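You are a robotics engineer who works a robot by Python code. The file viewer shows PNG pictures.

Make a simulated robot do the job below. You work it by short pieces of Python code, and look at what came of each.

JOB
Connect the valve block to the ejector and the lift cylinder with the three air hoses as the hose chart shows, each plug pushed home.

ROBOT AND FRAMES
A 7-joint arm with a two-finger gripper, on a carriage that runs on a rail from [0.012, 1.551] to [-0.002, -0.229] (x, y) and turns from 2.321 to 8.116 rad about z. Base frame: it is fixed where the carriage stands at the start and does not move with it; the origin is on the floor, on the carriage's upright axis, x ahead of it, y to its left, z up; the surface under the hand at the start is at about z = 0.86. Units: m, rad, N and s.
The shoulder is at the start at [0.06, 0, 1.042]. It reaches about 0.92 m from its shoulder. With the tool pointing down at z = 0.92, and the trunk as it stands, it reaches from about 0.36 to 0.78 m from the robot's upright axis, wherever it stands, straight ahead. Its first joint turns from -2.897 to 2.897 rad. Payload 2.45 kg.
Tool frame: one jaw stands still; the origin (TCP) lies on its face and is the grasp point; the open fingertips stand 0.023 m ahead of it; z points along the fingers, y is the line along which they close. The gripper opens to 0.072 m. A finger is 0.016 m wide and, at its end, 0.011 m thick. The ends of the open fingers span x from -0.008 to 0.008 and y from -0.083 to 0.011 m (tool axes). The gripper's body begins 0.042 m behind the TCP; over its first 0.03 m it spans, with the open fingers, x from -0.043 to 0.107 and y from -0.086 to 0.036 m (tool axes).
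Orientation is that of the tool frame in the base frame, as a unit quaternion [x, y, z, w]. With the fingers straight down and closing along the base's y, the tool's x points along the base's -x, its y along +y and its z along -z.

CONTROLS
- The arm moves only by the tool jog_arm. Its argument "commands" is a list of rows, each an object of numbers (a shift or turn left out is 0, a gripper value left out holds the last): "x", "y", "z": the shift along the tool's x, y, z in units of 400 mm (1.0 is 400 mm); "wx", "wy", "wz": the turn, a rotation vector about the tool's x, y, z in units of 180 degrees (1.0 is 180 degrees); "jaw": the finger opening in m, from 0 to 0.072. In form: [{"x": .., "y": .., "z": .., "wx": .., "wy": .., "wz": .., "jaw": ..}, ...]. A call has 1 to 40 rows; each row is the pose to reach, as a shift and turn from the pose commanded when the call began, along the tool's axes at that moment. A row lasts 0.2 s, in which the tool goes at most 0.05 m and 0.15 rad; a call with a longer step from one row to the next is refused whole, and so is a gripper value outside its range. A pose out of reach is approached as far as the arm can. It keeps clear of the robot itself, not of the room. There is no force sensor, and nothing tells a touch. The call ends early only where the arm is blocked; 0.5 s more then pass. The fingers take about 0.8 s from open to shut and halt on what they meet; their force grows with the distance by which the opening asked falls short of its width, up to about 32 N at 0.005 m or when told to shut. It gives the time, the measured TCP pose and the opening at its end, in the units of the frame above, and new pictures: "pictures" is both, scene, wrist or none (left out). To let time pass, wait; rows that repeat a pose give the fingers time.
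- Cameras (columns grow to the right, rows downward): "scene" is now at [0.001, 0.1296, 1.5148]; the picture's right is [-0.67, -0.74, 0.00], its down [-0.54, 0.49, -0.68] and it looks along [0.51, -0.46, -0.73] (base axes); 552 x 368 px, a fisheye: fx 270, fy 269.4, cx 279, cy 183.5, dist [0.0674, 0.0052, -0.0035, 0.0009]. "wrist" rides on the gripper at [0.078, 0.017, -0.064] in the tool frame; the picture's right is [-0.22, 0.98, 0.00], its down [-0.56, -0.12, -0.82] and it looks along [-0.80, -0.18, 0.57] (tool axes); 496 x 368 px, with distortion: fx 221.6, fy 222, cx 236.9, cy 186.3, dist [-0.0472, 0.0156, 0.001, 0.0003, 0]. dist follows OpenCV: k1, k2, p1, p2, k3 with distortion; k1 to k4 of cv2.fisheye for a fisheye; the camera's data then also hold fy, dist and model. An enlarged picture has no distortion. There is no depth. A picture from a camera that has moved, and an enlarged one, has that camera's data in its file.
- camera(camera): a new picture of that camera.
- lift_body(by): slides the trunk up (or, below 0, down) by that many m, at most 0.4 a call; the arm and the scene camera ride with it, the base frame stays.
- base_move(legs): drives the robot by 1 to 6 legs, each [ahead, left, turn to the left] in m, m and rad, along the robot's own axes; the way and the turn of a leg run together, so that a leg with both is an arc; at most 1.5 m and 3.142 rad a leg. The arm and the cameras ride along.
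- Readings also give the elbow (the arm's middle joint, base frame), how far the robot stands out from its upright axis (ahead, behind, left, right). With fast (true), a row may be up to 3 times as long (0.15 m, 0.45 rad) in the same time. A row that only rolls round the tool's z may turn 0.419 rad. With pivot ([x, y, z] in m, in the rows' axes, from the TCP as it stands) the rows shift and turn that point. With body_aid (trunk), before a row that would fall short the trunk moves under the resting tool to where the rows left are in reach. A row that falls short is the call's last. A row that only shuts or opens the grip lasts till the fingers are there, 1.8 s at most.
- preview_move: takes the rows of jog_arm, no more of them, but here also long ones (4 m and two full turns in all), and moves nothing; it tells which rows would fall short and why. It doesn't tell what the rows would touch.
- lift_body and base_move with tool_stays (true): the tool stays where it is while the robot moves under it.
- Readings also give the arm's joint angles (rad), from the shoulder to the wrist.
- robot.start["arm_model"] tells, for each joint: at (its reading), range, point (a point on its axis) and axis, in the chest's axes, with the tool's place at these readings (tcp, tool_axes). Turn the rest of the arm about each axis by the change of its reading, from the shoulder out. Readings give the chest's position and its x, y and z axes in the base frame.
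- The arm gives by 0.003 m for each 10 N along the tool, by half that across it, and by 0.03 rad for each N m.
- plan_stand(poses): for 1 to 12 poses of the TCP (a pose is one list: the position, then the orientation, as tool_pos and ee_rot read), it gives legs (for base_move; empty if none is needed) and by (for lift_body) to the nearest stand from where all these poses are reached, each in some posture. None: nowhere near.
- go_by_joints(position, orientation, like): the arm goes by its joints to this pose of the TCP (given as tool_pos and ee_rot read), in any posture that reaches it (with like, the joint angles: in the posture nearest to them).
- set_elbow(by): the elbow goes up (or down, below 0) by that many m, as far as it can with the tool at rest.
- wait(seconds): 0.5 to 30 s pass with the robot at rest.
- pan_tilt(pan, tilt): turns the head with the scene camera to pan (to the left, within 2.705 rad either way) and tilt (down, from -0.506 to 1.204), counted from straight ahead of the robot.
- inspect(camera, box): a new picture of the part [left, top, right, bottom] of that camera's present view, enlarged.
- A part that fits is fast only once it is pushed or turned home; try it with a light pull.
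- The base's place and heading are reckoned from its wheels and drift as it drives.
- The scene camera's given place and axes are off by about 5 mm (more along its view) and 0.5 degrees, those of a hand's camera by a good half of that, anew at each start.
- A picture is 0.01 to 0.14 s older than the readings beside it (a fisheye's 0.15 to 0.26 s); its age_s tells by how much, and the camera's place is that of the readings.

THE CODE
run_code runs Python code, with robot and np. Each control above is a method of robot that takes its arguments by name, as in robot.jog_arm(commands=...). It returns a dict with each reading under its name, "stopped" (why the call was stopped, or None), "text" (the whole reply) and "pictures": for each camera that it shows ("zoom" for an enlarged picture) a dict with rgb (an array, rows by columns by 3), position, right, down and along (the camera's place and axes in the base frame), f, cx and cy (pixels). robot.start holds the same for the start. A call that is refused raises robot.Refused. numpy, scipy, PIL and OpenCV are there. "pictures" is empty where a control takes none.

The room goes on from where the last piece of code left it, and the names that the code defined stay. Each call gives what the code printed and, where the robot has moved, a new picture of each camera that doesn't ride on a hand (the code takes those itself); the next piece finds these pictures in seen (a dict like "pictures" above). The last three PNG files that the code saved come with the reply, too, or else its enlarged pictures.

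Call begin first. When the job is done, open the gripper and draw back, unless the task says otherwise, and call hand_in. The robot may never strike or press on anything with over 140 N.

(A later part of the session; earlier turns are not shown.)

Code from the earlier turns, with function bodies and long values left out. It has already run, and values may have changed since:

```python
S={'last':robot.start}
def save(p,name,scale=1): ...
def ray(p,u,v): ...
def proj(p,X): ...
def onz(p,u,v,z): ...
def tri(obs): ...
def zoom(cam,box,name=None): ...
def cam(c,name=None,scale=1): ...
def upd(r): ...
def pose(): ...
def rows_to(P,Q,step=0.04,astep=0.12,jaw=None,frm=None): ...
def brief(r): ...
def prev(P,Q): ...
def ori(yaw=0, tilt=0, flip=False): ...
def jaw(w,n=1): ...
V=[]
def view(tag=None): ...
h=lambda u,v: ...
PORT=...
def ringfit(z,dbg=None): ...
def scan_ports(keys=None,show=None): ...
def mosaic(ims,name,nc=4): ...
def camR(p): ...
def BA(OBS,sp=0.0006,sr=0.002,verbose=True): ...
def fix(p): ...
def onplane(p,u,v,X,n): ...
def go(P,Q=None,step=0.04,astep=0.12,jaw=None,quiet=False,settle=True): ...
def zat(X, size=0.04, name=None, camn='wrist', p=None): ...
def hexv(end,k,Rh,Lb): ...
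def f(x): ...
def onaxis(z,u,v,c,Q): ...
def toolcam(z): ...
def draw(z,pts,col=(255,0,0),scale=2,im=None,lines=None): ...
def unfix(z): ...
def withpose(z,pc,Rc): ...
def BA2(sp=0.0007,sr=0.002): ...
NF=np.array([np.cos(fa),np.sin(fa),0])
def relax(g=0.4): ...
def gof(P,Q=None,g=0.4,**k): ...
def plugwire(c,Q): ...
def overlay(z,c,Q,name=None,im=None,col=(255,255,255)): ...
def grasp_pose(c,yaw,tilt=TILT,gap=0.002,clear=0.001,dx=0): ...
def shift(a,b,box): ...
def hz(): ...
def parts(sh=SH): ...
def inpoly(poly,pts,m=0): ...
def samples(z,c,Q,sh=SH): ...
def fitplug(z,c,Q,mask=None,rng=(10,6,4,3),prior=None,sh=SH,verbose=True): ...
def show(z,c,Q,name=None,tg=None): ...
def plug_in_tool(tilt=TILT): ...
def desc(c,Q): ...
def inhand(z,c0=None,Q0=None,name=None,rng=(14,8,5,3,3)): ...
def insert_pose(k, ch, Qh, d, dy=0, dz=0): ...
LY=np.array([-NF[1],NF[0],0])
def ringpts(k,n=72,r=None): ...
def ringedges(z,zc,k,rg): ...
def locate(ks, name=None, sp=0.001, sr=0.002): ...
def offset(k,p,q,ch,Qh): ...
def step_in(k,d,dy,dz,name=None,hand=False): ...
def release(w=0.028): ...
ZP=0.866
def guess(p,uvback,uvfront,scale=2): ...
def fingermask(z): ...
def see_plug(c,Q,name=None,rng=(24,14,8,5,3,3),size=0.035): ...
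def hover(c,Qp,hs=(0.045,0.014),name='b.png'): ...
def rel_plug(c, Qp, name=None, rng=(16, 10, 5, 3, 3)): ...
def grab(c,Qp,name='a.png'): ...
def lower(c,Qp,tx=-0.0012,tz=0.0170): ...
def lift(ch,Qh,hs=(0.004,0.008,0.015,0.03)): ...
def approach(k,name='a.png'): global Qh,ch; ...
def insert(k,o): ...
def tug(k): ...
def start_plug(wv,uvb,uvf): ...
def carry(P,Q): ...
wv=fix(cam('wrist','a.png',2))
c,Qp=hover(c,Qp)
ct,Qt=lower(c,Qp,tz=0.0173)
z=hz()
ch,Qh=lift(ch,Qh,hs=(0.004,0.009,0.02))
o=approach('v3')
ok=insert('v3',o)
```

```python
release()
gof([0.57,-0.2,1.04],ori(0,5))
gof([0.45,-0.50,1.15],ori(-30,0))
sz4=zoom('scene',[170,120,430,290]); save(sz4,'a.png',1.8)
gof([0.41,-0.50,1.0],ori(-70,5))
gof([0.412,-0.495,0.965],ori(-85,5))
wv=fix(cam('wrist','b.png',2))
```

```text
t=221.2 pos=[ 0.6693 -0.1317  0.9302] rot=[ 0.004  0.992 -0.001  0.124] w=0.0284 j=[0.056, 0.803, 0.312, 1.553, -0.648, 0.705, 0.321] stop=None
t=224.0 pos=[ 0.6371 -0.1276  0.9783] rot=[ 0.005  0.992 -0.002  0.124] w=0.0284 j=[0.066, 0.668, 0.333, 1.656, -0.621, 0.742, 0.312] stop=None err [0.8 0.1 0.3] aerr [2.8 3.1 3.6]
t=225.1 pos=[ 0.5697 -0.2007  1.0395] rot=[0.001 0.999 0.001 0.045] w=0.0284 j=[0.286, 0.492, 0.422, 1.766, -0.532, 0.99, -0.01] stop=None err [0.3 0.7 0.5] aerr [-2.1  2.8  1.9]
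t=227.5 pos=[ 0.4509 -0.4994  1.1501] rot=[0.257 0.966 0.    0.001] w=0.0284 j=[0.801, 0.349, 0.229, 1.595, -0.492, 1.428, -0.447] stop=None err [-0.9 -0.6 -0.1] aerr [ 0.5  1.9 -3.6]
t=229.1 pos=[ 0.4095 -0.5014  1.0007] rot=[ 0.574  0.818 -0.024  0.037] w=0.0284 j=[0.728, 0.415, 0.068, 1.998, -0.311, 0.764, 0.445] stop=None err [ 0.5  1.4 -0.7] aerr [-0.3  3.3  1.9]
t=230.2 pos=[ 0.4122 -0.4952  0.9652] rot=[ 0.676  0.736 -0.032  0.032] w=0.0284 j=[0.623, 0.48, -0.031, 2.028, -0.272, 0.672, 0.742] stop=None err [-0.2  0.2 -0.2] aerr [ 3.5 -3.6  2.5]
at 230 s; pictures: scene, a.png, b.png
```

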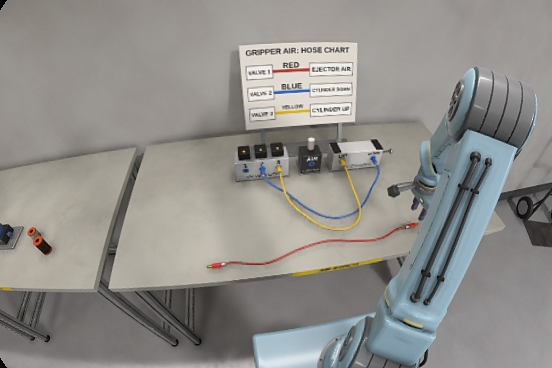

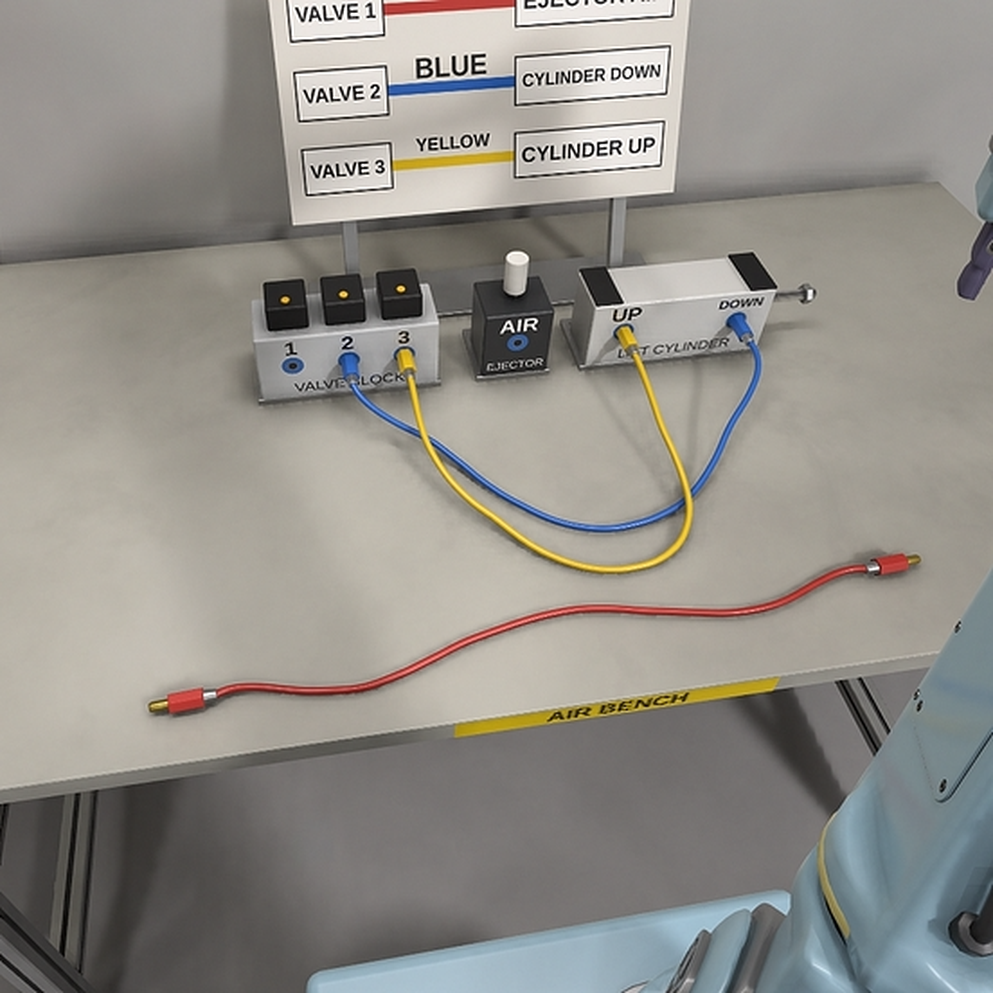

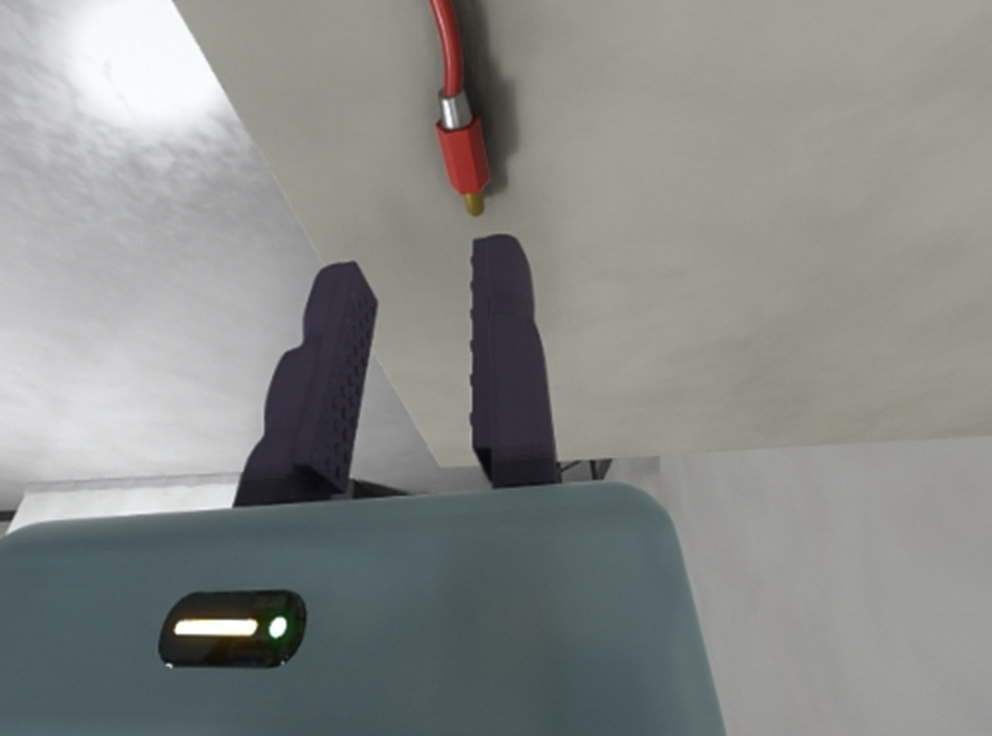

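```python
f3=fix(V[3])
print('silencer top',onplane(f3,*h(777,580),PORT['ej'],LY),'left/right',[onplane(f3,*h(*uv),onplane(f3,*h(777,580),PORT['ej'],LY),NF) for uv in [(750,580),(804,578)]],'base',onplane(f3,*h(748,488),PORT['ej'],LY))
c,Qp=start_plug(wv,(457,122),(471,187))
c,Qp=hover(c,Qp)
ct,Qt=lower(c,Qp,tx=-0.002,tz=0.0175)
jaw(0.019); jaw(0.0,2)
z=hz(); ch,Qh=inhand(z,ct+[0,0.001,0],Qt)
ch,Qh=lift(ch,Qh,hs=(0.004,0.009,0.02))
```

```text
silencer top [ 0.7187 -0.2546  0.9943] left/right [array([ 0.7186, -0.2661,  0.9937]), array([ 0.7188, -0.243 ,  0.994 ])] base [ 0.7149 -0.2546  0.9517]
[ 0.4075 -0.5164  0.866 ] -87.1335780182388 0.02756374918721512
fit c [ 407.5  -516.83  865.54] n 256 rms 0.64
 ypr [-87.   -1.5  -2. ]
t=231.1 pos=[ 0.4179 -0.5109  0.9289] rot=[ 0.682  0.721 -0.083  0.089] w=0.0284 j=[0.473, 0.559, -0.195, 2.066, -0.337, 0.435, 0.979] stop=None err [-0.7 -0.9  0.4] aerr [-0.4  1.7 -3.2]
fit c [ 407.75 -515.62  865.59] n 303 rms 0.7
 ypr [-86.7  -1.4   0.6]
t=232.0 pos=[ 0.4173 -0.5098  0.8991] rot=[ 0.682  0.721 -0.083  0.089] w=0.0284 j=[0.457, 0.623, -0.209, 2.084, -0.314, 0.342, 1.021] stop=None err [ 0.2 -0.7 -0.8] aerr [-0.4  1.7  2.1]
fit c [ 406.97 -516.35  866.28] n 226 rms 0.62
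 ypr [-87.2  -0.2   0.3]
t=232.9 pos=[ 0.418  -0.5109  0.8879] rot=[ 0.683  0.721 -0.083  0.088] w=0.0284 j=[0.461, 0.649, -0.211, 2.084, -0.305, 0.314, 1.028] stop=None err [-1.3 -0.4  0.4] aerr [-2.   0.4 -4.5]
fit c [  1.58 -10.42  21.99] n 229 rms 0.75
 centre [  1.58 -10.42  21.99] tip [-23.11 -10.12  27.93] pitch 13.52 yaw 0.67 roll -1.3
 last step [-1.9  2.3 -5.2]
t=234.1 pos=[ 0.4146 -0.5095  0.8846] rot=[ 0.684  0.718 -0.086  0.09 ] w=0.0284 j=[0.445, 0.654, -0.225, 2.093, -0.302, 0.3, 1.045] stop=None err [ 0.2  0.5 -1.6] aerr [ 5.4 -0.1  1.3]
fit c [-1.6  -8.51 19.19] n 188 rms 0.63
 centre [-1.6  -8.51 19.19] tip [-26.26  -8.13  25.25] pitch 13.79 yaw 0.85 roll -1.4
t=234.6 pos=[ 0.4145 -0.5094  0.8846] rot=[ 0.685  0.718 -0.086  0.09 ] w=0.0183 j=[0.445, 0.654, -0.227, 2.093, -0.3, 0.298, 1.045] stop=None
t=235.6 pos=[ 0.4147 -0.5085  0.885 ] rot=[ 0.685  0.718 -0.086  0.089] w=0.0147 j=[0.443, 0.654, -0.229, 2.096, -0.3, 0.297, 1.049] stop=None
fit c [-1.49 -7.35 18.47] n 185 rms 0.54
 centre [-1.49 -7.35 18.47] tip [-26.03  -7.39  25.04] pitch 14.98 yaw -0.08 roll -2.2
t=236.3 pos=[ 0.4145 -0.5082  0.8851] rot=[ 0.685  0.718 -0.086  0.089] w=0.0147 j=[0.443, 0.651, -0.229, 2.096, -0.3, 0.3, 1.045] stop=None err [ 0.3 -0.8  1.9] aerr [ 3.9 -1.4  2.9]
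fit c [-1.54 -7.35 18.52] n 183 rms 0.55
 centre [-1.54 -7.35 18.52] tip [-26.08  -7.39  25.08] pitch 14.96 yaw -0.09 roll -2.2
t=237.2 pos=[ 0.4145 -0.5081  0.8916] rot=[ 0.685  0.718 -0.085  0.089] w=0.0147 j=[0.443, 0.639, -0.227, 2.094, -0.304, 0.316, 1.037] stop=None err [ 0.3 -0.9  0.4] aerr [ 2.4 -0.   2.7]
fit c [-1.65 -7.39 18.63] n 183 rms 0.56
 centre [-1.65 -7.39 18.63] tip [-26.19  -7.44  25.17] pitch 14.92 yaw -0.11 roll -2.2
t=238.3 pos=[ 0.4152 -0.5092  0.9019] rot=[ 0.685  0.718 -0.085  0.089] w=0.0147 j=[0.445, 0.614, -0.225, 2.093, -0.309, 0.346, 1.023] stop=None err [-0.4  0.2  1.1] aerr [ 2.4 -0.   2.7]
fit c [-1.72 -7.42 18.7 ] n 181 rms 0.51
 centre [-1.72 -7.42 18.7 ] tip [-26.26  -7.45  25.23] pitch 14.9 yaw -0.08 roll -2.1
at 238 s; pictures: scene, b.png, a.png
```

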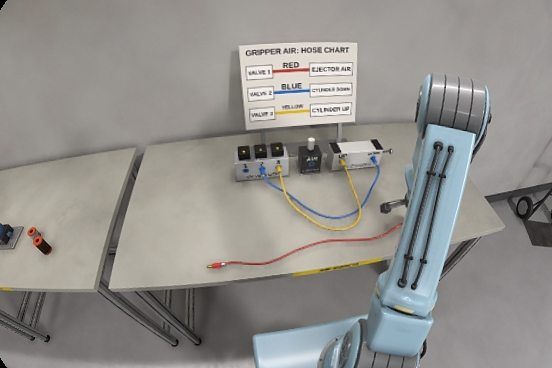

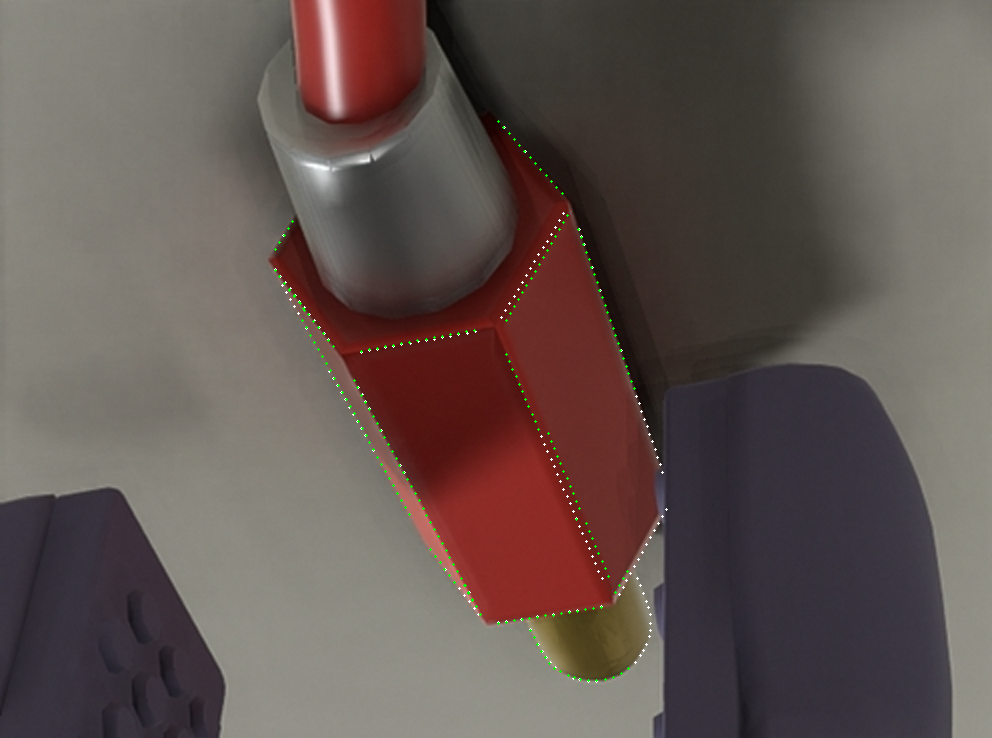

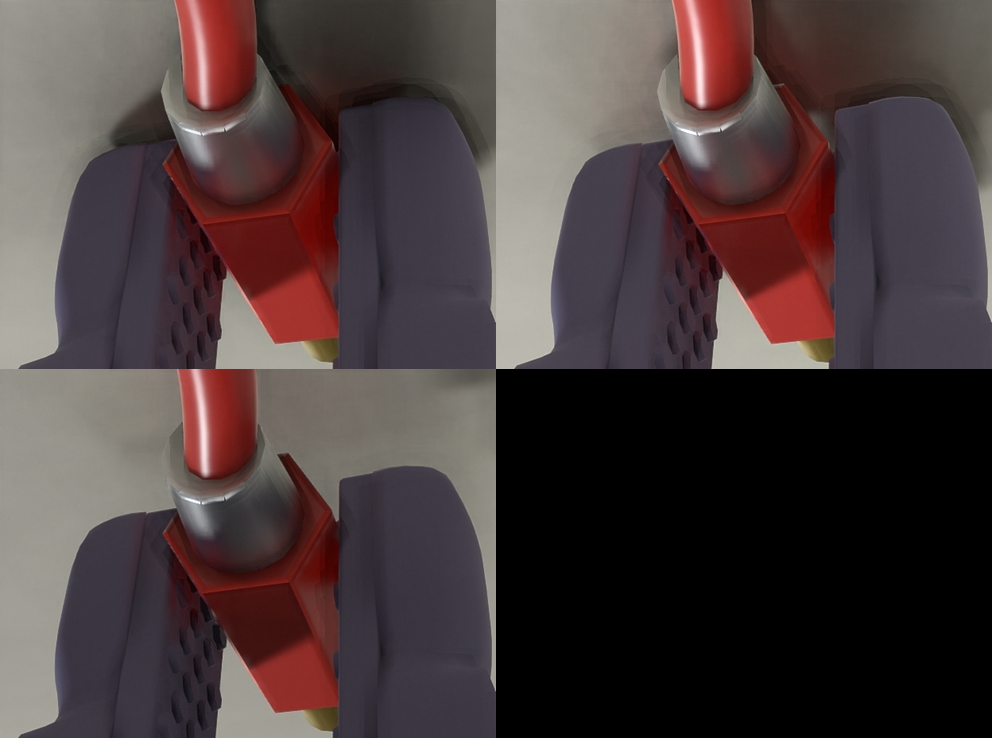

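```python
carry([0.425,-0.495,1.0],ori(-85,14))
carry([0.55,-0.41,1.03],ori(-58,14))
cam('scene','c.png',1.5)
carry([0.61,-0.27,1.0],ori(-15,14))
o=approach('ej'); cam('wrist','b.png',2);
```

```text
t=240.5 pos=[ 0.426  -0.4931  0.999 ] rot=[ 0.673  0.73  -0.081  0.089] w=0.0147 j=[0.466, 0.417, -0.15, 2.028, -0.403, 0.648, 0.915] stop=None err [-1.  -1.9  1. ] aerr [-3.2  1.3  5.9]
t=243.6 pos=[ 0.5495 -0.4104  1.0275] rot=[ 0.478  0.869 -0.062  0.107] w=0.0147 j=[0.339, 0.482, 0.01, 1.787, -0.468, 0.813, 0.646] stop=None err [0.5 0.4 2.5] aerr [ 6.  -2.7 -5.8]
t=246.8 pos=[ 0.6101 -0.271   1.0006] rot=[ 0.131  0.984 -0.016  0.121] w=0.0147 j=[0.274, 0.565, 0.255, 1.754, -0.501, 0.716, 0.244] stop=None err [-0.1  1.  -0.6] aerr [-0.1  0.4  2.9]
t=248.7 pos=[ 0.6225 -0.2462  0.9301] rot=[ 0.005  0.992 -0.001  0.129] w=0.0147 j=[0.272, 0.702, 0.293, 1.777, -0.538, 0.527, 0.148] stop=None err [ 0.9 -0.3 -0.6] aerr [ 0.7 -1.4  3.3]
fit c [-1.79 -7.48 18.76] n 182 rms 0.61
 centre [-1.79 -7.48 18.76] tip [-26.35  -7.69  25.25] pitch 14.79 yaw -0.48 roll -2.0
t=249.8 pos=[ 0.6408 -0.2464  0.9292] rot=[ 0.002  0.992 -0.001  0.129] w=0.0147 j=[0.288, 0.738, 0.332, 1.707, -0.583, 0.581, 0.145] stop=None err [-0.5 -0.   0.3] aerr [ 1.5  0.4 -2.6]
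t=250.5 pos=[ 0.6465 -0.2462  0.9283] rot=[0.001 0.992 0.    0.128] w=0.0147 j=[0.284, 0.749, 0.332, 1.682, -0.585, 0.597, 0.136] stop=None err [-0.2 -0.3  1.2] aerr [-0.3 -1.5 -4.8]
 locate [('v3', 49), ('ej', 17), ('up', 49)] corr [-0.   0.3  0.1  0.4 -0.2 -0.4] sd [0.04 0.06 0.08]
 ej: shoulder gap 21.6  tip dy 0.10 dz -0.84  axis yaw -0.20 pitch -0.07
at 251 s; pictures: scene, c.png, a.png, b.png
```

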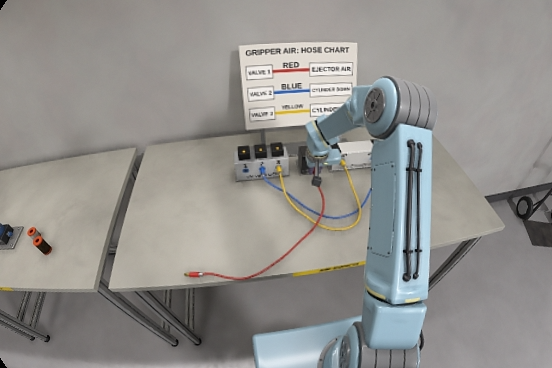

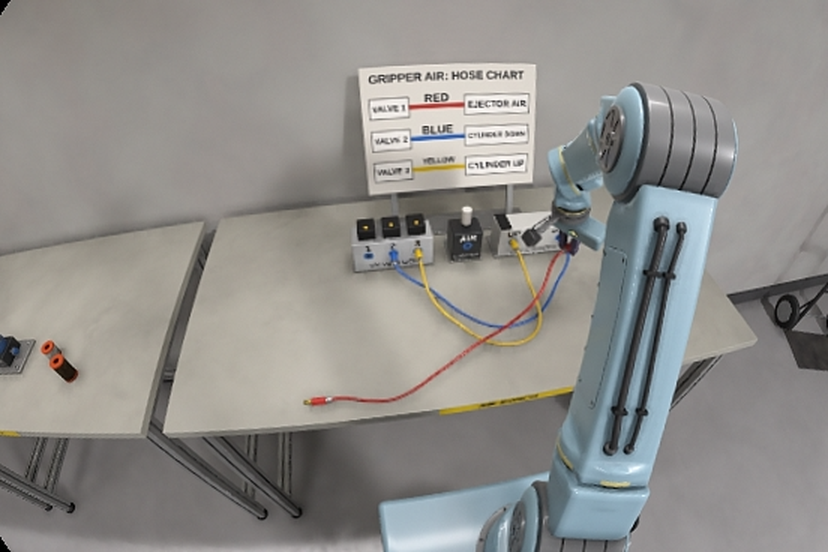

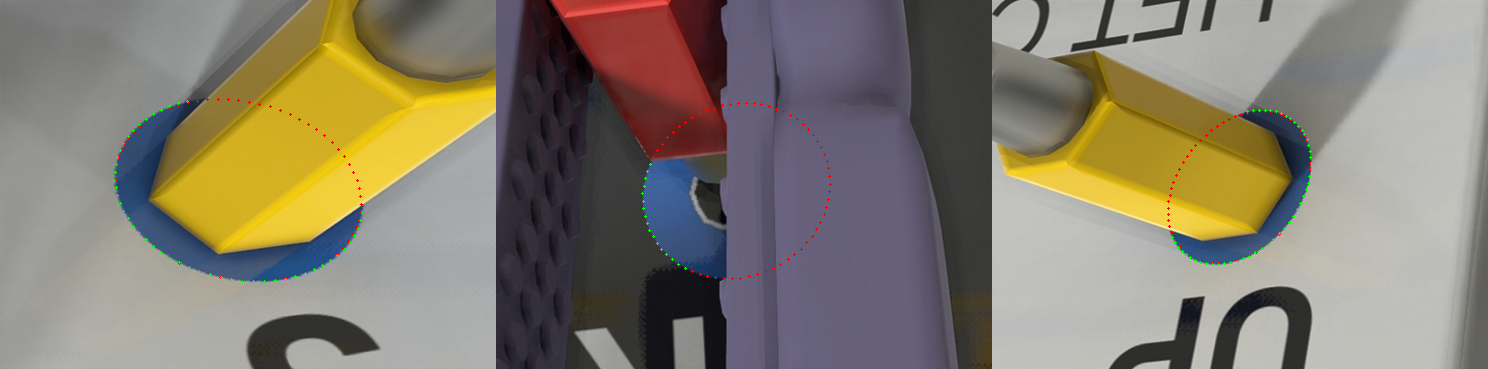

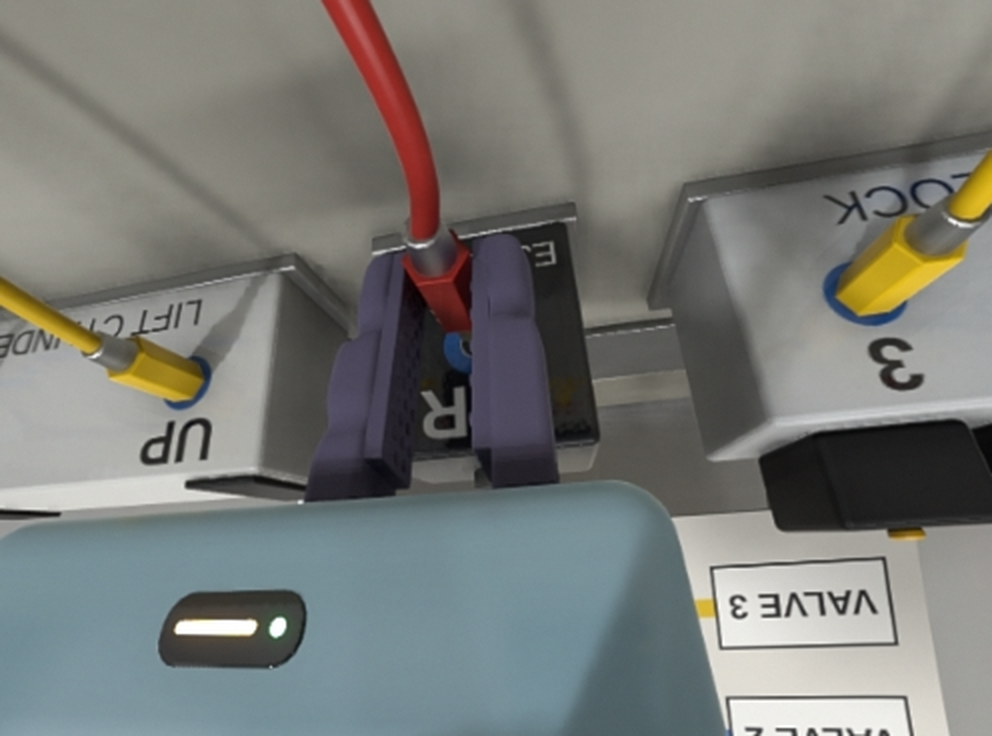

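```python
ok=insert('ej',o)
if ok: tug('ej')
```

```text
t=251.2 pos=[ 0.6497 -0.2474  0.9317] rot=[0.001 0.992 0.    0.128] w=0.0147 j=[0.286, 0.75, 0.333, 1.67, -0.585, 0.609, 0.127] stop=None err [ 0.1  1.  -1.1] aerr [-0.3 -1.5 -4.8]
 locate [('v3', 49), ('ej', 19), ('up', 49)] corr [-0.   0.8 -0.4 -0.4 -0.1  0.4] sd [0.04 0.06 0.07]
 ej: shoulder gap 18.9  tip dy -0.11 dz 1.44  axis yaw -0.20 pitch -0.06
t=251.7 pos=[ 0.6489 -0.2454  0.9296] rot=[0.002 0.992 0.    0.13 ] w=0.0147 j=[0.284, 0.752, 0.333, 1.672, -0.585, 0.606, 0.129] stop=None err [ 0.9 -0.7 -0. ] aerr [-0.5  2.4 -2.9]
 locate [('v3', 49), ('ej', 19), ('up', 49)] corr [ 0.2 -0.8  0.1  0.3 -0.1  1.6] sd [0.04 0.06 0.07]
 ej: shoulder gap 18.9  tip dy -0.15 dz 0.30  axis yaw -0.21 pitch 0.06
t=252.6 pos=[ 0.6567 -0.2469  0.9305] rot=[0.001 0.992 0.    0.128] w=0.0147 j=[0.281, 0.768, 0.333, 1.639, -0.586, 0.627, 0.117] stop=None err [ 0.6  0.7 -0.9] aerr [-0.3 -1.5 -4.8]
 locate [('v3', 49), ('ej', 20), ('up', 49)] corr [ 0.2  0.3 -0.3  0.8 -0.1 -0.2] sd [0.04 0.05 0.06]
fit c [-1.75 -7.41 18.72] n 182 rms 0.6
 centre [-1.75 -7.41 18.72] tip [-26.31  -7.47  25.21] pitch 14.81 yaw -0.13 roll -2.2
 ej: shoulder gap 11.7  tip dy 0.39 dz 0.14  axis yaw 0.15 pitch -0.11
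t=253.5 pos=[ 0.6628 -0.2468  0.9289] rot=[ 0.002  0.992 -0.001  0.126] w=0.0147 j=[0.276, 0.78, 0.333, 1.613, -0.588, 0.648, 0.108] stop=None err [0.5 0.6 0.7] aerr [ 1.4 -5.5 -2.6]
 locate [('v3', 49), ('ej', 20), ('up', 48)] corr [ 0.6  0.  -0.1  0.5 -0.2 -0.1] sd [0.04 0.05 0.05]
fit c [-1.65 -7.38 18.63] n 177 rms 0.5
 centre [-1.65 -7.38 18.63] tip [-26.2   -7.4   25.17] pitch 14.93 yaw -0.04 roll -2.3
 ej: shoulder gap 6.1  tip dy 0.24 dz -0.33  axis yaw 0.07 pitch -0.45
t=254.2 pos=[ 0.6634 -0.2469  0.9297] rot=[ 0.005  0.992 -0.002  0.124] w=0.0147 j=[0.272, 0.787, 0.332, 1.599, -0.588, 0.66, 0.105] stop=None err [ 4.9  0.6 -0.1] aerr [ 2.6 -9.5  3.6]
 locate [('v3', 49), ('ej', 12), ('up', 49)] corr [ 0.9  0.2 -0.6  0.5  0.   1.6] sd [0.04 0.05 0.05]
fit c [-1.63 -7.4  18.62] n 176 rms 0.51
 centre [-1.63 -7.4  18.62] tip [-26.17  -7.44  25.17] pitch 14.94 yaw -0.09 roll -2.3
 ej: shoulder gap 4.0  tip dy 0.20 dz -0.37  axis yaw -0.16 pitch -0.60
t=255.0 pos=[ 0.6685 -0.2465  0.9309] rot=[ 0.005  0.992 -0.002  0.124] w=0.0147 j=[0.271, 0.792, 0.332, 1.585, -0.59, 0.67, 0.099] stop=None err [ 2.8  0.2 -1.3] aerr [ 2.6 -9.5  3.6]
 locate [('v3', 49), ('ej', 4), ('up', 49)] corr [-0.5  0.2 -1.   0.4 -0.   0.8] sd [0.04 0.08 0.04]
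fit c [-1.69 -7.43 18.68] n 175 rms 0.49
 centre [-1.69 -7.43 18.68] tip [-26.23  -7.49  25.23] pitch 14.94 yaw -0.14 roll -2.2
 ej: shoulder gap 0.7  tip dy 0.13 dz -0.48  axis yaw -0.30 pitch -0.69
t=255.4 pos=[ 0.6698 -0.247   0.9292] rot=[ 0.004  0.992 -0.001  0.124] w=0.0147 j=[0.272, 0.796, 0.333, 1.578, -0.59, 0.675, 0.093] stop=None err [3.5 0.7 0.4] aerr [ 0.9 -9.5  1.4]
 locate [('v3', 49), ('ej', 1), ('up', 48)] corr [-0.   0.6  0.1 -0.9 -0.1 -2. ] sd [0.04 0.13 0.04]
fit c [-1.69 -7.43 18.7 ] n 177 rms 0.49
 centre [-1.69 -7.43 18.7 ] tip [-26.24  -7.48  25.25] pitch 14.94 yaw -0.12 roll -2.1
 ej: shoulder gap -0.9  tip dy 0.31 dz -0.55  axis yaw -0.28 pitch -0.67
t=255.9 pos=[ 0.6699 -0.247   0.9293] rot=[ 0.005  0.992 -0.002  0.123] w=0.0147 j=[0.271, 0.799, 0.333, 1.573, -0.588, 0.682, 0.089] stop=None err [5.4 0.7 0.3] aerr [  2.6 -11.5   3.6]
 locate [('v3', 49), ('ej', 3), ('up', 48)] corr [ 0.6  0.9 -0.7 -0.2  0.1 -1. ] sd [0.04 0.12 0.04]
fit c [-1.65 -7.42 18.7 ] n 175 rms 0.44
 centre [-1.65 -7.42 18.7 ] tip [-26.18  -7.41  25.27] pitch 14.99 yaw 0.01 roll -2.2
 ej: shoulder gap -1.0  tip dy 0.38 dz -0.60  axis yaw -0.27 pitch -0.86
HOME
t=256.6 pos=[ 0.6698 -0.2471  0.9291] rot=[0.002 0.992 0.    0.127] w=0.0147 j=[0.272, 0.792, 0.332, 1.585, -0.588, 0.661, 0.098] stop=None err [-0.5  0.8  0.5] aerr [-0.5 -3.5 -2.9]
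 locate [('v3', 49), ('ej', 1), ('up', 49)] corr [-0.1  0.4 -0.2 -2.7  0.1 -2.4] sd [0.04 0.14 0.04]
 ej: shoulder gap -1.1  tip dy -0.04 dz -0.49  axis yaw -0.51 pitch -0.19
t=257.3 pos=[ 0.6682 -0.247   0.9294] rot=[ 0.     0.991 -0.001  0.131] w=0.0147 j=[0.274, 0.787, 0.332, 1.597, -0.586, 0.642, 0.103] stop=None err [-2.4  0.8  0.2] aerr [ 2.   4.7 -6.6]
 locate [('v3', 50), ('ej', 5), ('up', 49)] corr [ 1.  -0.3 -0.6  0.3 -0.2 -0.7] sd [0.04 0.09 0.04]
fit c [-1.64 -7.42 18.67] n 176 rms 0.4
 centre [-1.64 -7.42 18.67] tip [-26.18  -7.39  25.21] pitch 14.92 yaw 0.08 roll -2.2
 ej: shoulder gap -0.5  tip dy 0.15 dz -0.44  axis yaw 0.38 pitch 0.16
t=258.0 pos=[ 0.6684 -0.2469  0.9297] rot=[ 0.003  0.992 -0.001  0.127] w=0.0147 j=[0.272, 0.792, 0.332, 1.585, -0.586, 0.663, 0.096] stop=None err [ 1.9  0.6 -0.1] aerr [ 1.2 -3.5 -0.6]
 locate [('v3', 49), ('ej', 1), ('up', 49)] corr [ 0.5  0.3 -0.2 -0.8 -0.1 -2. ] sd [0.04 0.13 0.04]
 ej: shoulder gap -0.7  tip dy 0.02 dz -0.47  axis yaw -0.56 pitch -0.21
t=258.5 pos=[ 0.6683 -0.2469  0.9296] rot=[ 0.003  0.992 -0.001  0.128] w=0.0147 j=[0.271, 0.791, 0.33, 1.588, -0.586, 0.656, 0.099] stop=None err [ 0.3  0.6 -0. ] aerr [ 1.2 -1.5 -0.6]
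 locate [('v3', 49), ('ej', 3), ('up', 49)] corr [ 0.5 -0.1 -0.6 -1.1 -0.1 -2.3] sd [0.04 0.13 0.04]
 ej: shoulder gap -0.7  tip dy 0.03 dz -0.47  axis yaw -0.54 pitch -0.07
at 259 s; pictures: scene, a.png, b.png
```

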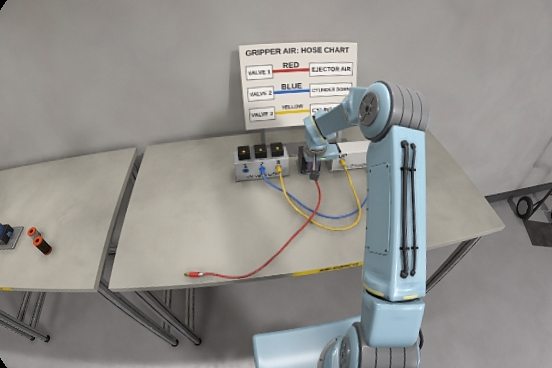

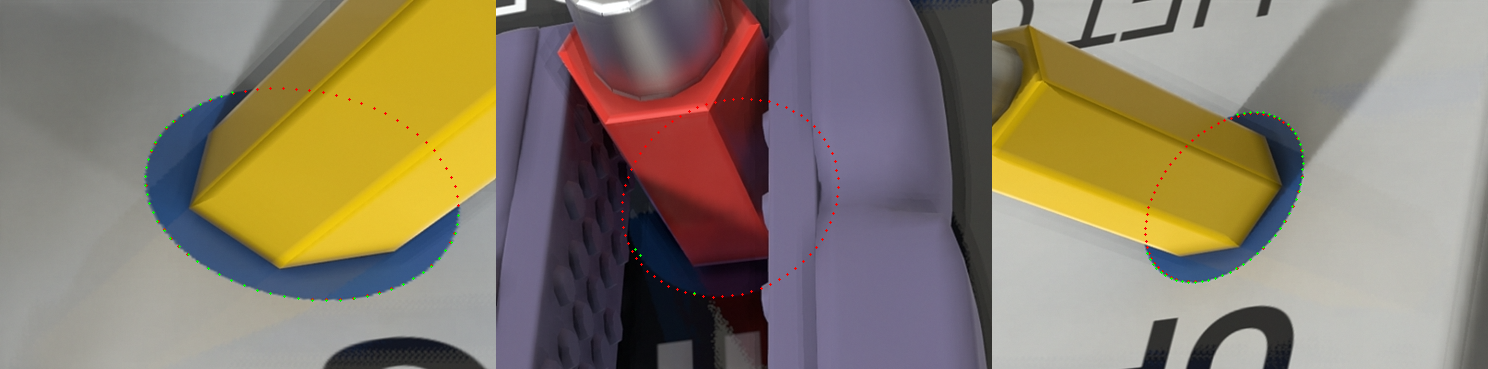

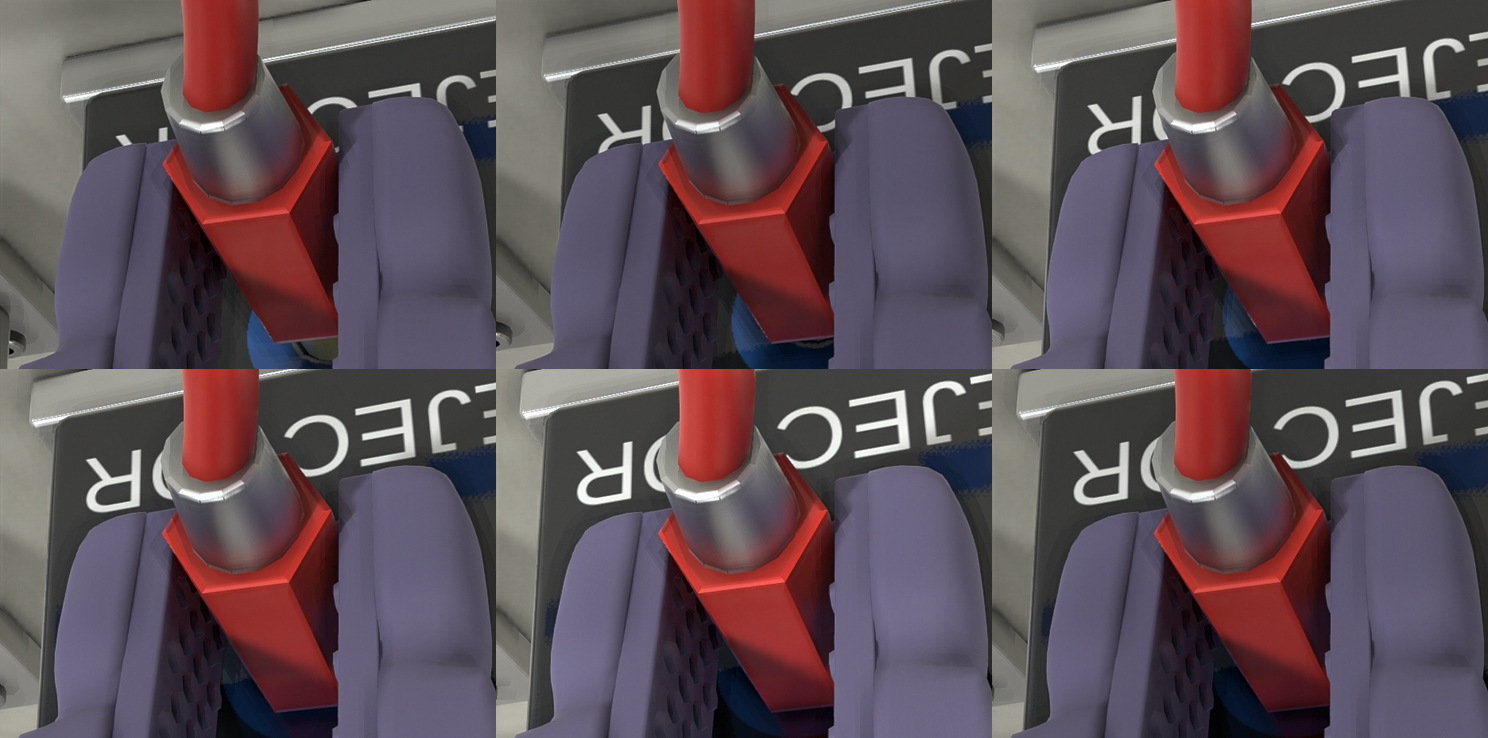

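```python
release()
sc=cam('scene'); X=onz(sc,194,274,ZP); print(X,onz(sc,185,274,ZP),onz(sc,203,274,ZP))
gof([0.53,-0.15,1.04],ori(10,5))
gof([0.42,0.03,1.02],ori(60,5))
prev([X[0],X[1],0.885],ori(82,14))
gof([X[0]+0.005,X[1]-0.025,0.965],ori(85,5))
wv=fix(cam('wrist','a.png',2))
```

```text
t=259.3 pos=[ 0.6675 -0.2458  0.9295] rot=[ 0.003  0.992 -0.001  0.128] w=0.0283 j=[0.269, 0.789, 0.33, 1.592, -0.586, 0.654, 0.103] stop=None
t=261.8 pos=[ 0.6362 -0.2424  0.9789] rot=[ 0.004  0.992 -0.002  0.128] w=0.0283 j=[0.3, 0.654, 0.358, 1.695, -0.555, 0.689, 0.077] stop=None err [-0.3  0.2 -1. ] aerr [ 2.9 -1.6  1.6]
[0.3478 0.1391 0.866 ] [0.35  0.164 0.866] [0.3454 0.1145 0.866 ]
t=263.1 pos=[ 0.5312 -0.151   1.0394] rot=[-0.088  0.995  0.004  0.043] w=0.0283 j=[0.244, 0.422, 0.482, 1.892, -0.515, 0.934, -0.052] stop=None err [-1.2  1.   0.6] aerr [-0.2 -0.9 -1.9]
t=265.2 pos=[0.4202 0.03   1.02  ] rot=[-0.501  0.864  0.022  0.038] w=0.0283 j=[0.017, 0.428, 0.747, 2.053, -0.611, 0.838, -0.309] stop=None err [-0.2  0.   0. ] aerr [-0.5  0.4 -3.8]
every row is in reach
t=266.6 pos=[0.3518 0.1139 0.9656] rot=[-0.676  0.736  0.029  0.034] w=0.0283 j=[-0.237, 0.56, 0.754, 2.089, -0.761, 0.726, -0.309] stop=None err [ 1.   0.2 -0.6] aerr [-1.8  3.4 -2.2]
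at 267 s; pictures: scene, a.png
```

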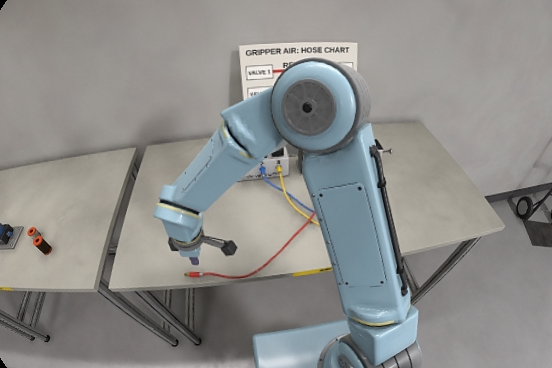

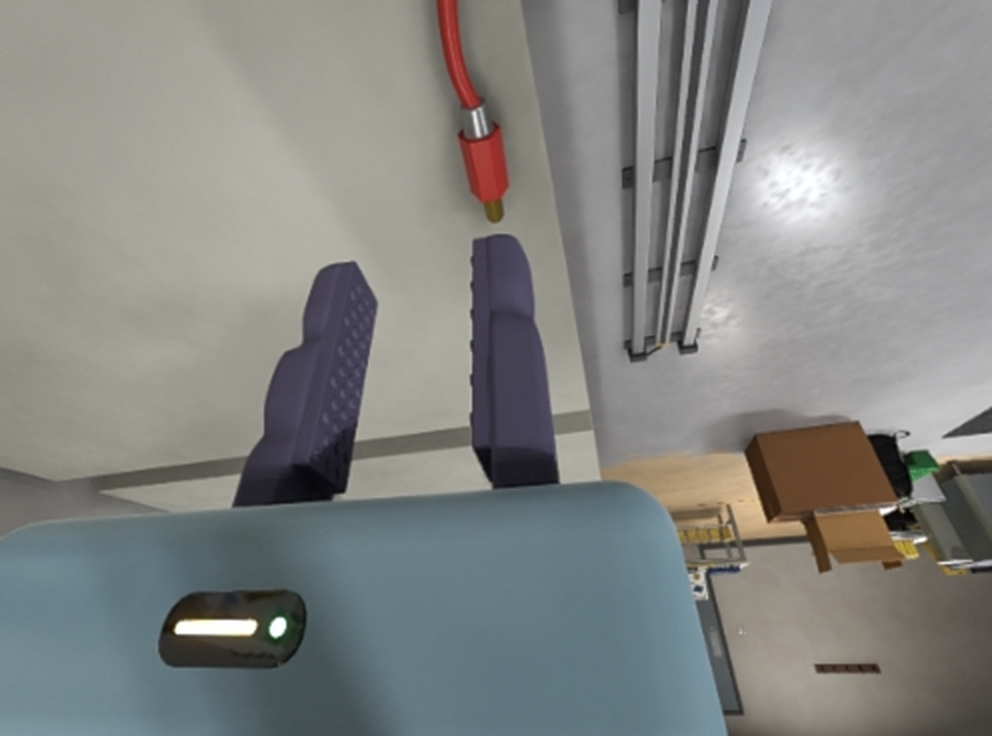

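```python
c,Qp=start_plug(wv,(479,132),(492,194))
c,Qp=hover(c,Qp)
ct,Qt=lower(c,Qp,tx=-0.0015,tz=0.0174)
jaw(0.019); jaw(0.0,2)
z=hz(); ch,Qh=inhand(z,ct+[0,0.001,0],Qt)
ch,Qh=lift(ch,Qh,hs=(0.004,0.008))
if S['last']['gripper_width']>0.01:
    P,Q=S['C']; go(P+[0.04,-0.01,0.002],Q,step=0.006)
```

```text
[0.3541 0.1393 0.866 ] 84.74690003371464 0.027222856814982047
fit c [354.74 140.8  863.59] n 253 rms 0.85
 ypr [84.1 -1.4  3.4]
t=267.4 pos=[0.3422 0.1378 0.9296] rot=[-0.666  0.736  0.083  0.09 ] w=0.0283 j=[-0.311, 0.611, 0.67, 2.155, -0.789, 0.407, -0.094] stop=None err [ 2.1 -0.5 -0.3] aerr [-1.3 -2.2 -3.2]
fit c [355.82 139.73 865.5 ] n 298 rms 0.69
 ypr [84.7 -1.9  1. ]
t=268.6 pos=[0.3452 0.1362 0.8997] rot=[-0.668  0.734  0.083  0.09 ] w=0.0283 j=[-0.375, 0.656, 0.574, 2.166, -0.829, 0.316, -0.031] stop=None err [ 0.2 -0.1 -1.4] aerr [-1.3 -1.5  1.3]
fit c [355.43 139.2  866.3 ] n 229 rms 0.63
 ypr [85.  -1.1  0.2]
t=269.4 pos=[0.3451 0.1359 0.8879] rot=[-0.669  0.734  0.084  0.089] w=0.0283 j=[-0.403, 0.672, 0.536, 2.168, -0.841, 0.281, -0.005] stop=None err [-0.  -0.4  0.4] aerr [-1.2 -4.1  4. ]
fit c [ 1.06 -9.75 23.55] n 220 rms 0.67
 centre [ 1.06 -9.75 23.55] tip [-23.68  -9.76  29.26] pitch 13.0 yaw -0.01 roll 0.1
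 last step [ 1.1 -1.1 -6.6]
t=270.6 pos=[0.3453 0.1345 0.8839] rot=[-0.669  0.733  0.082  0.092] w=0.0283 j=[-0.422, 0.675, 0.508, 2.175, -0.85, 0.255, 0.012] stop=None err [ 0.8 -0.1 -2.2] aerr [-2.5  3.1  3.5]
fit c [-0.69 -8.99 18.55] n 187 rms 0.93
 centre [-0.69 -8.99 18.55] tip [-25.57  -8.38  23.59] pitch 11.46 yaw 1.37 roll -1.8
t=271.1 pos=[0.3453 0.1345 0.8839] rot=[-0.67   0.732  0.083  0.092] w=0.0186 j=[-0.419, 0.675, 0.51, 2.175, -0.85, 0.255, 0.01] stop=None
t=272.1 pos=[0.3452 0.1344 0.8839] rot=[-0.67   0.732  0.083  0.092] w=0.0145 j=[-0.421, 0.674, 0.508, 2.176, -0.85, 0.253, 0.012] stop=None
fit c [-2.01 -7.76 19.83] n 179 rms 1.0
 centre [-2.01 -7.76 19.83] tip [-26.93  -6.78  24.64] pitch 10.92 yaw 2.2 roll -0.3
t=272.9 pos=[0.3448 0.1346 0.885 ] rot=[-0.67   0.732  0.083  0.092] w=0.0145 j=[-0.415, 0.674, 0.515, 2.175, -0.848, 0.258, 0.007] stop=None err [ 1.3 -0.2  0.7] aerr [-3.9  2.1  0.6]
fit c [-2.02 -7.77 19.84] n 180 rms 1.0
 centre [-2.02 -7.77 19.84] tip [-26.94  -6.79  24.65] pitch 10.93 yaw 2.2 roll -0.3
t=273.6 pos=[0.3466 0.1351 0.8902] rot=[-0.67   0.732  0.083  0.092] w=0.0145 j=[-0.401, 0.668, 0.532, 2.171, -0.843, 0.276, -0.009] stop=None err [-0.5 -0.7 -0.5] aerr [-3.9  2.1  0.6]
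fit c [-1.89 -7.73 19.73] n 182 rms 0.99
 centre [-1.89 -7.73 19.73] tip [-26.81  -6.78  24.57] pitch 11.0 yaw 2.14 roll -0.2
t=275.3 pos=[0.3853 0.1258 0.8916] rot=[-0.67   0.732  0.084  0.091] w=0.0145 j=[-0.26, 0.724, 0.627, 2.1, -0.892, 0.374, -0.11] stop=None err [ 0.8 -1.4  0.1] aerr [-4.  -0.7  0.2]
at 275 s; pictures: scene, b.png, a.png
```

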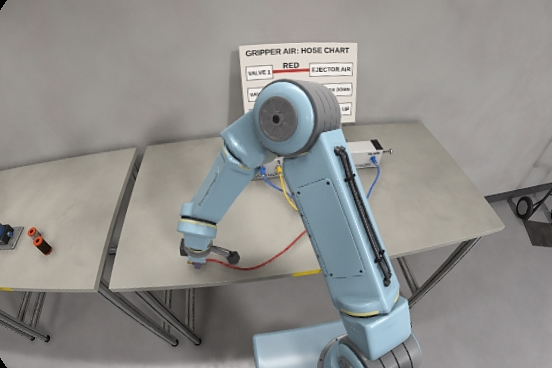

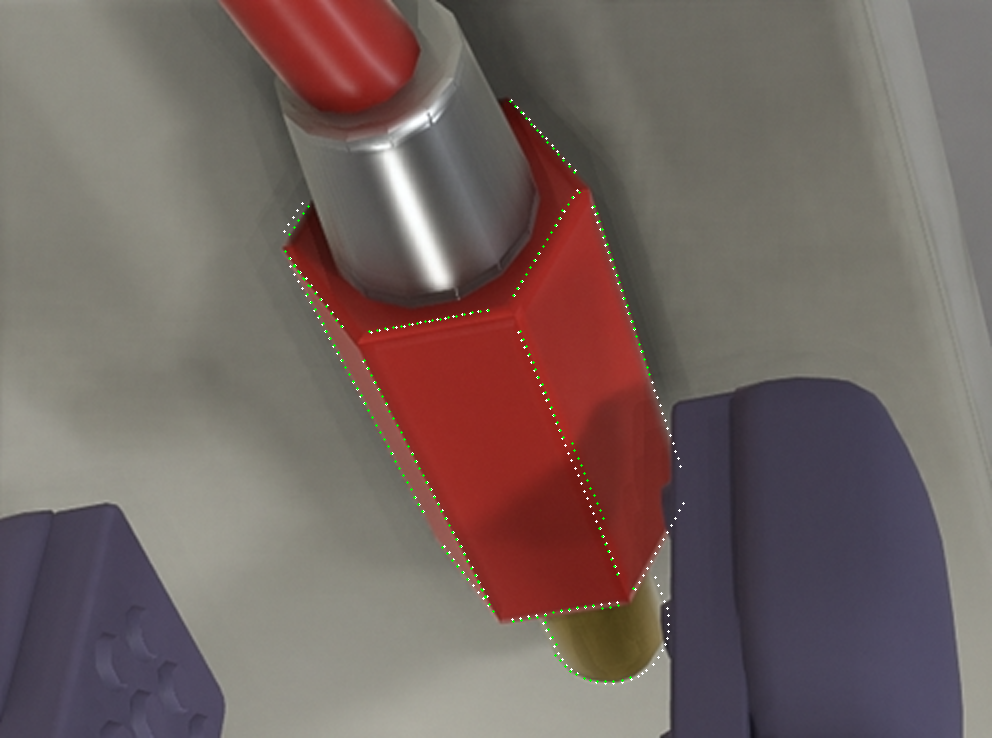

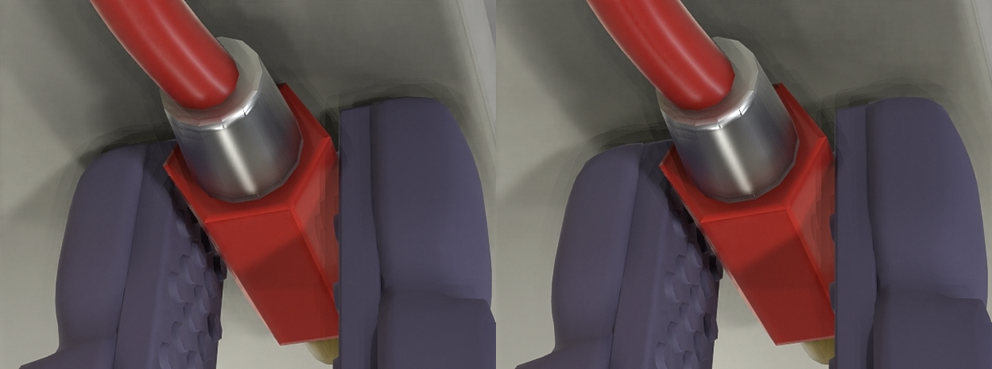

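```python
z=hz()
ca,Qa=inhand(z,np.array([-0.0018,-0.0074,0.0191]),plug_in_tool(14),name='a.png',rng=(3,2,2,2))
carry([0.42,0.10,0.94],ori(75,14))
carry([0.53,0.03,0.96],ori(30,14))
z=hz()
cb,Qb=inhand(z,ca,Qa,name='b.png',rng=(3,2,2,2))
```

```text
fit c [-2.26 -7.44 19.26] n 181 rms 0.49
 centre [-2.26 -7.44 19.26] tip [-26.93  -7.19  25.3 ] pitch 13.77 yaw 0.57 roll -0.5
t=276.9 pos=[0.4187 0.0989 0.9414] rot=[-0.606  0.786  0.075  0.099] w=0.0145 j=[-0.115, 0.642, 0.719, 2.063, -0.789, 0.501, -0.173] stop=None err [ 1.3  1.1 -1.4] aerr [-3.9  3.2 -4.3]
t=279.7 pos=[0.5285 0.0295 0.9596] rot=[-0.253  0.96   0.03   0.119] w=0.0145 j=[-0.159, 0.607, 0.429, 1.888, -0.658, 0.571, 0.253] stop=None err [1.5 0.5 0.4] aerr [1.5 2.7 8.6]
fit c [-2.33 -7.55 19.51] n 179 rms 0.47
 centre [-2.33 -7.55 19.51] tip [-26.95  -7.35  25.75] pitch 14.24 yaw 0.46 roll -0.5
at 280 s; pictures: scene, a.png, b.png
```

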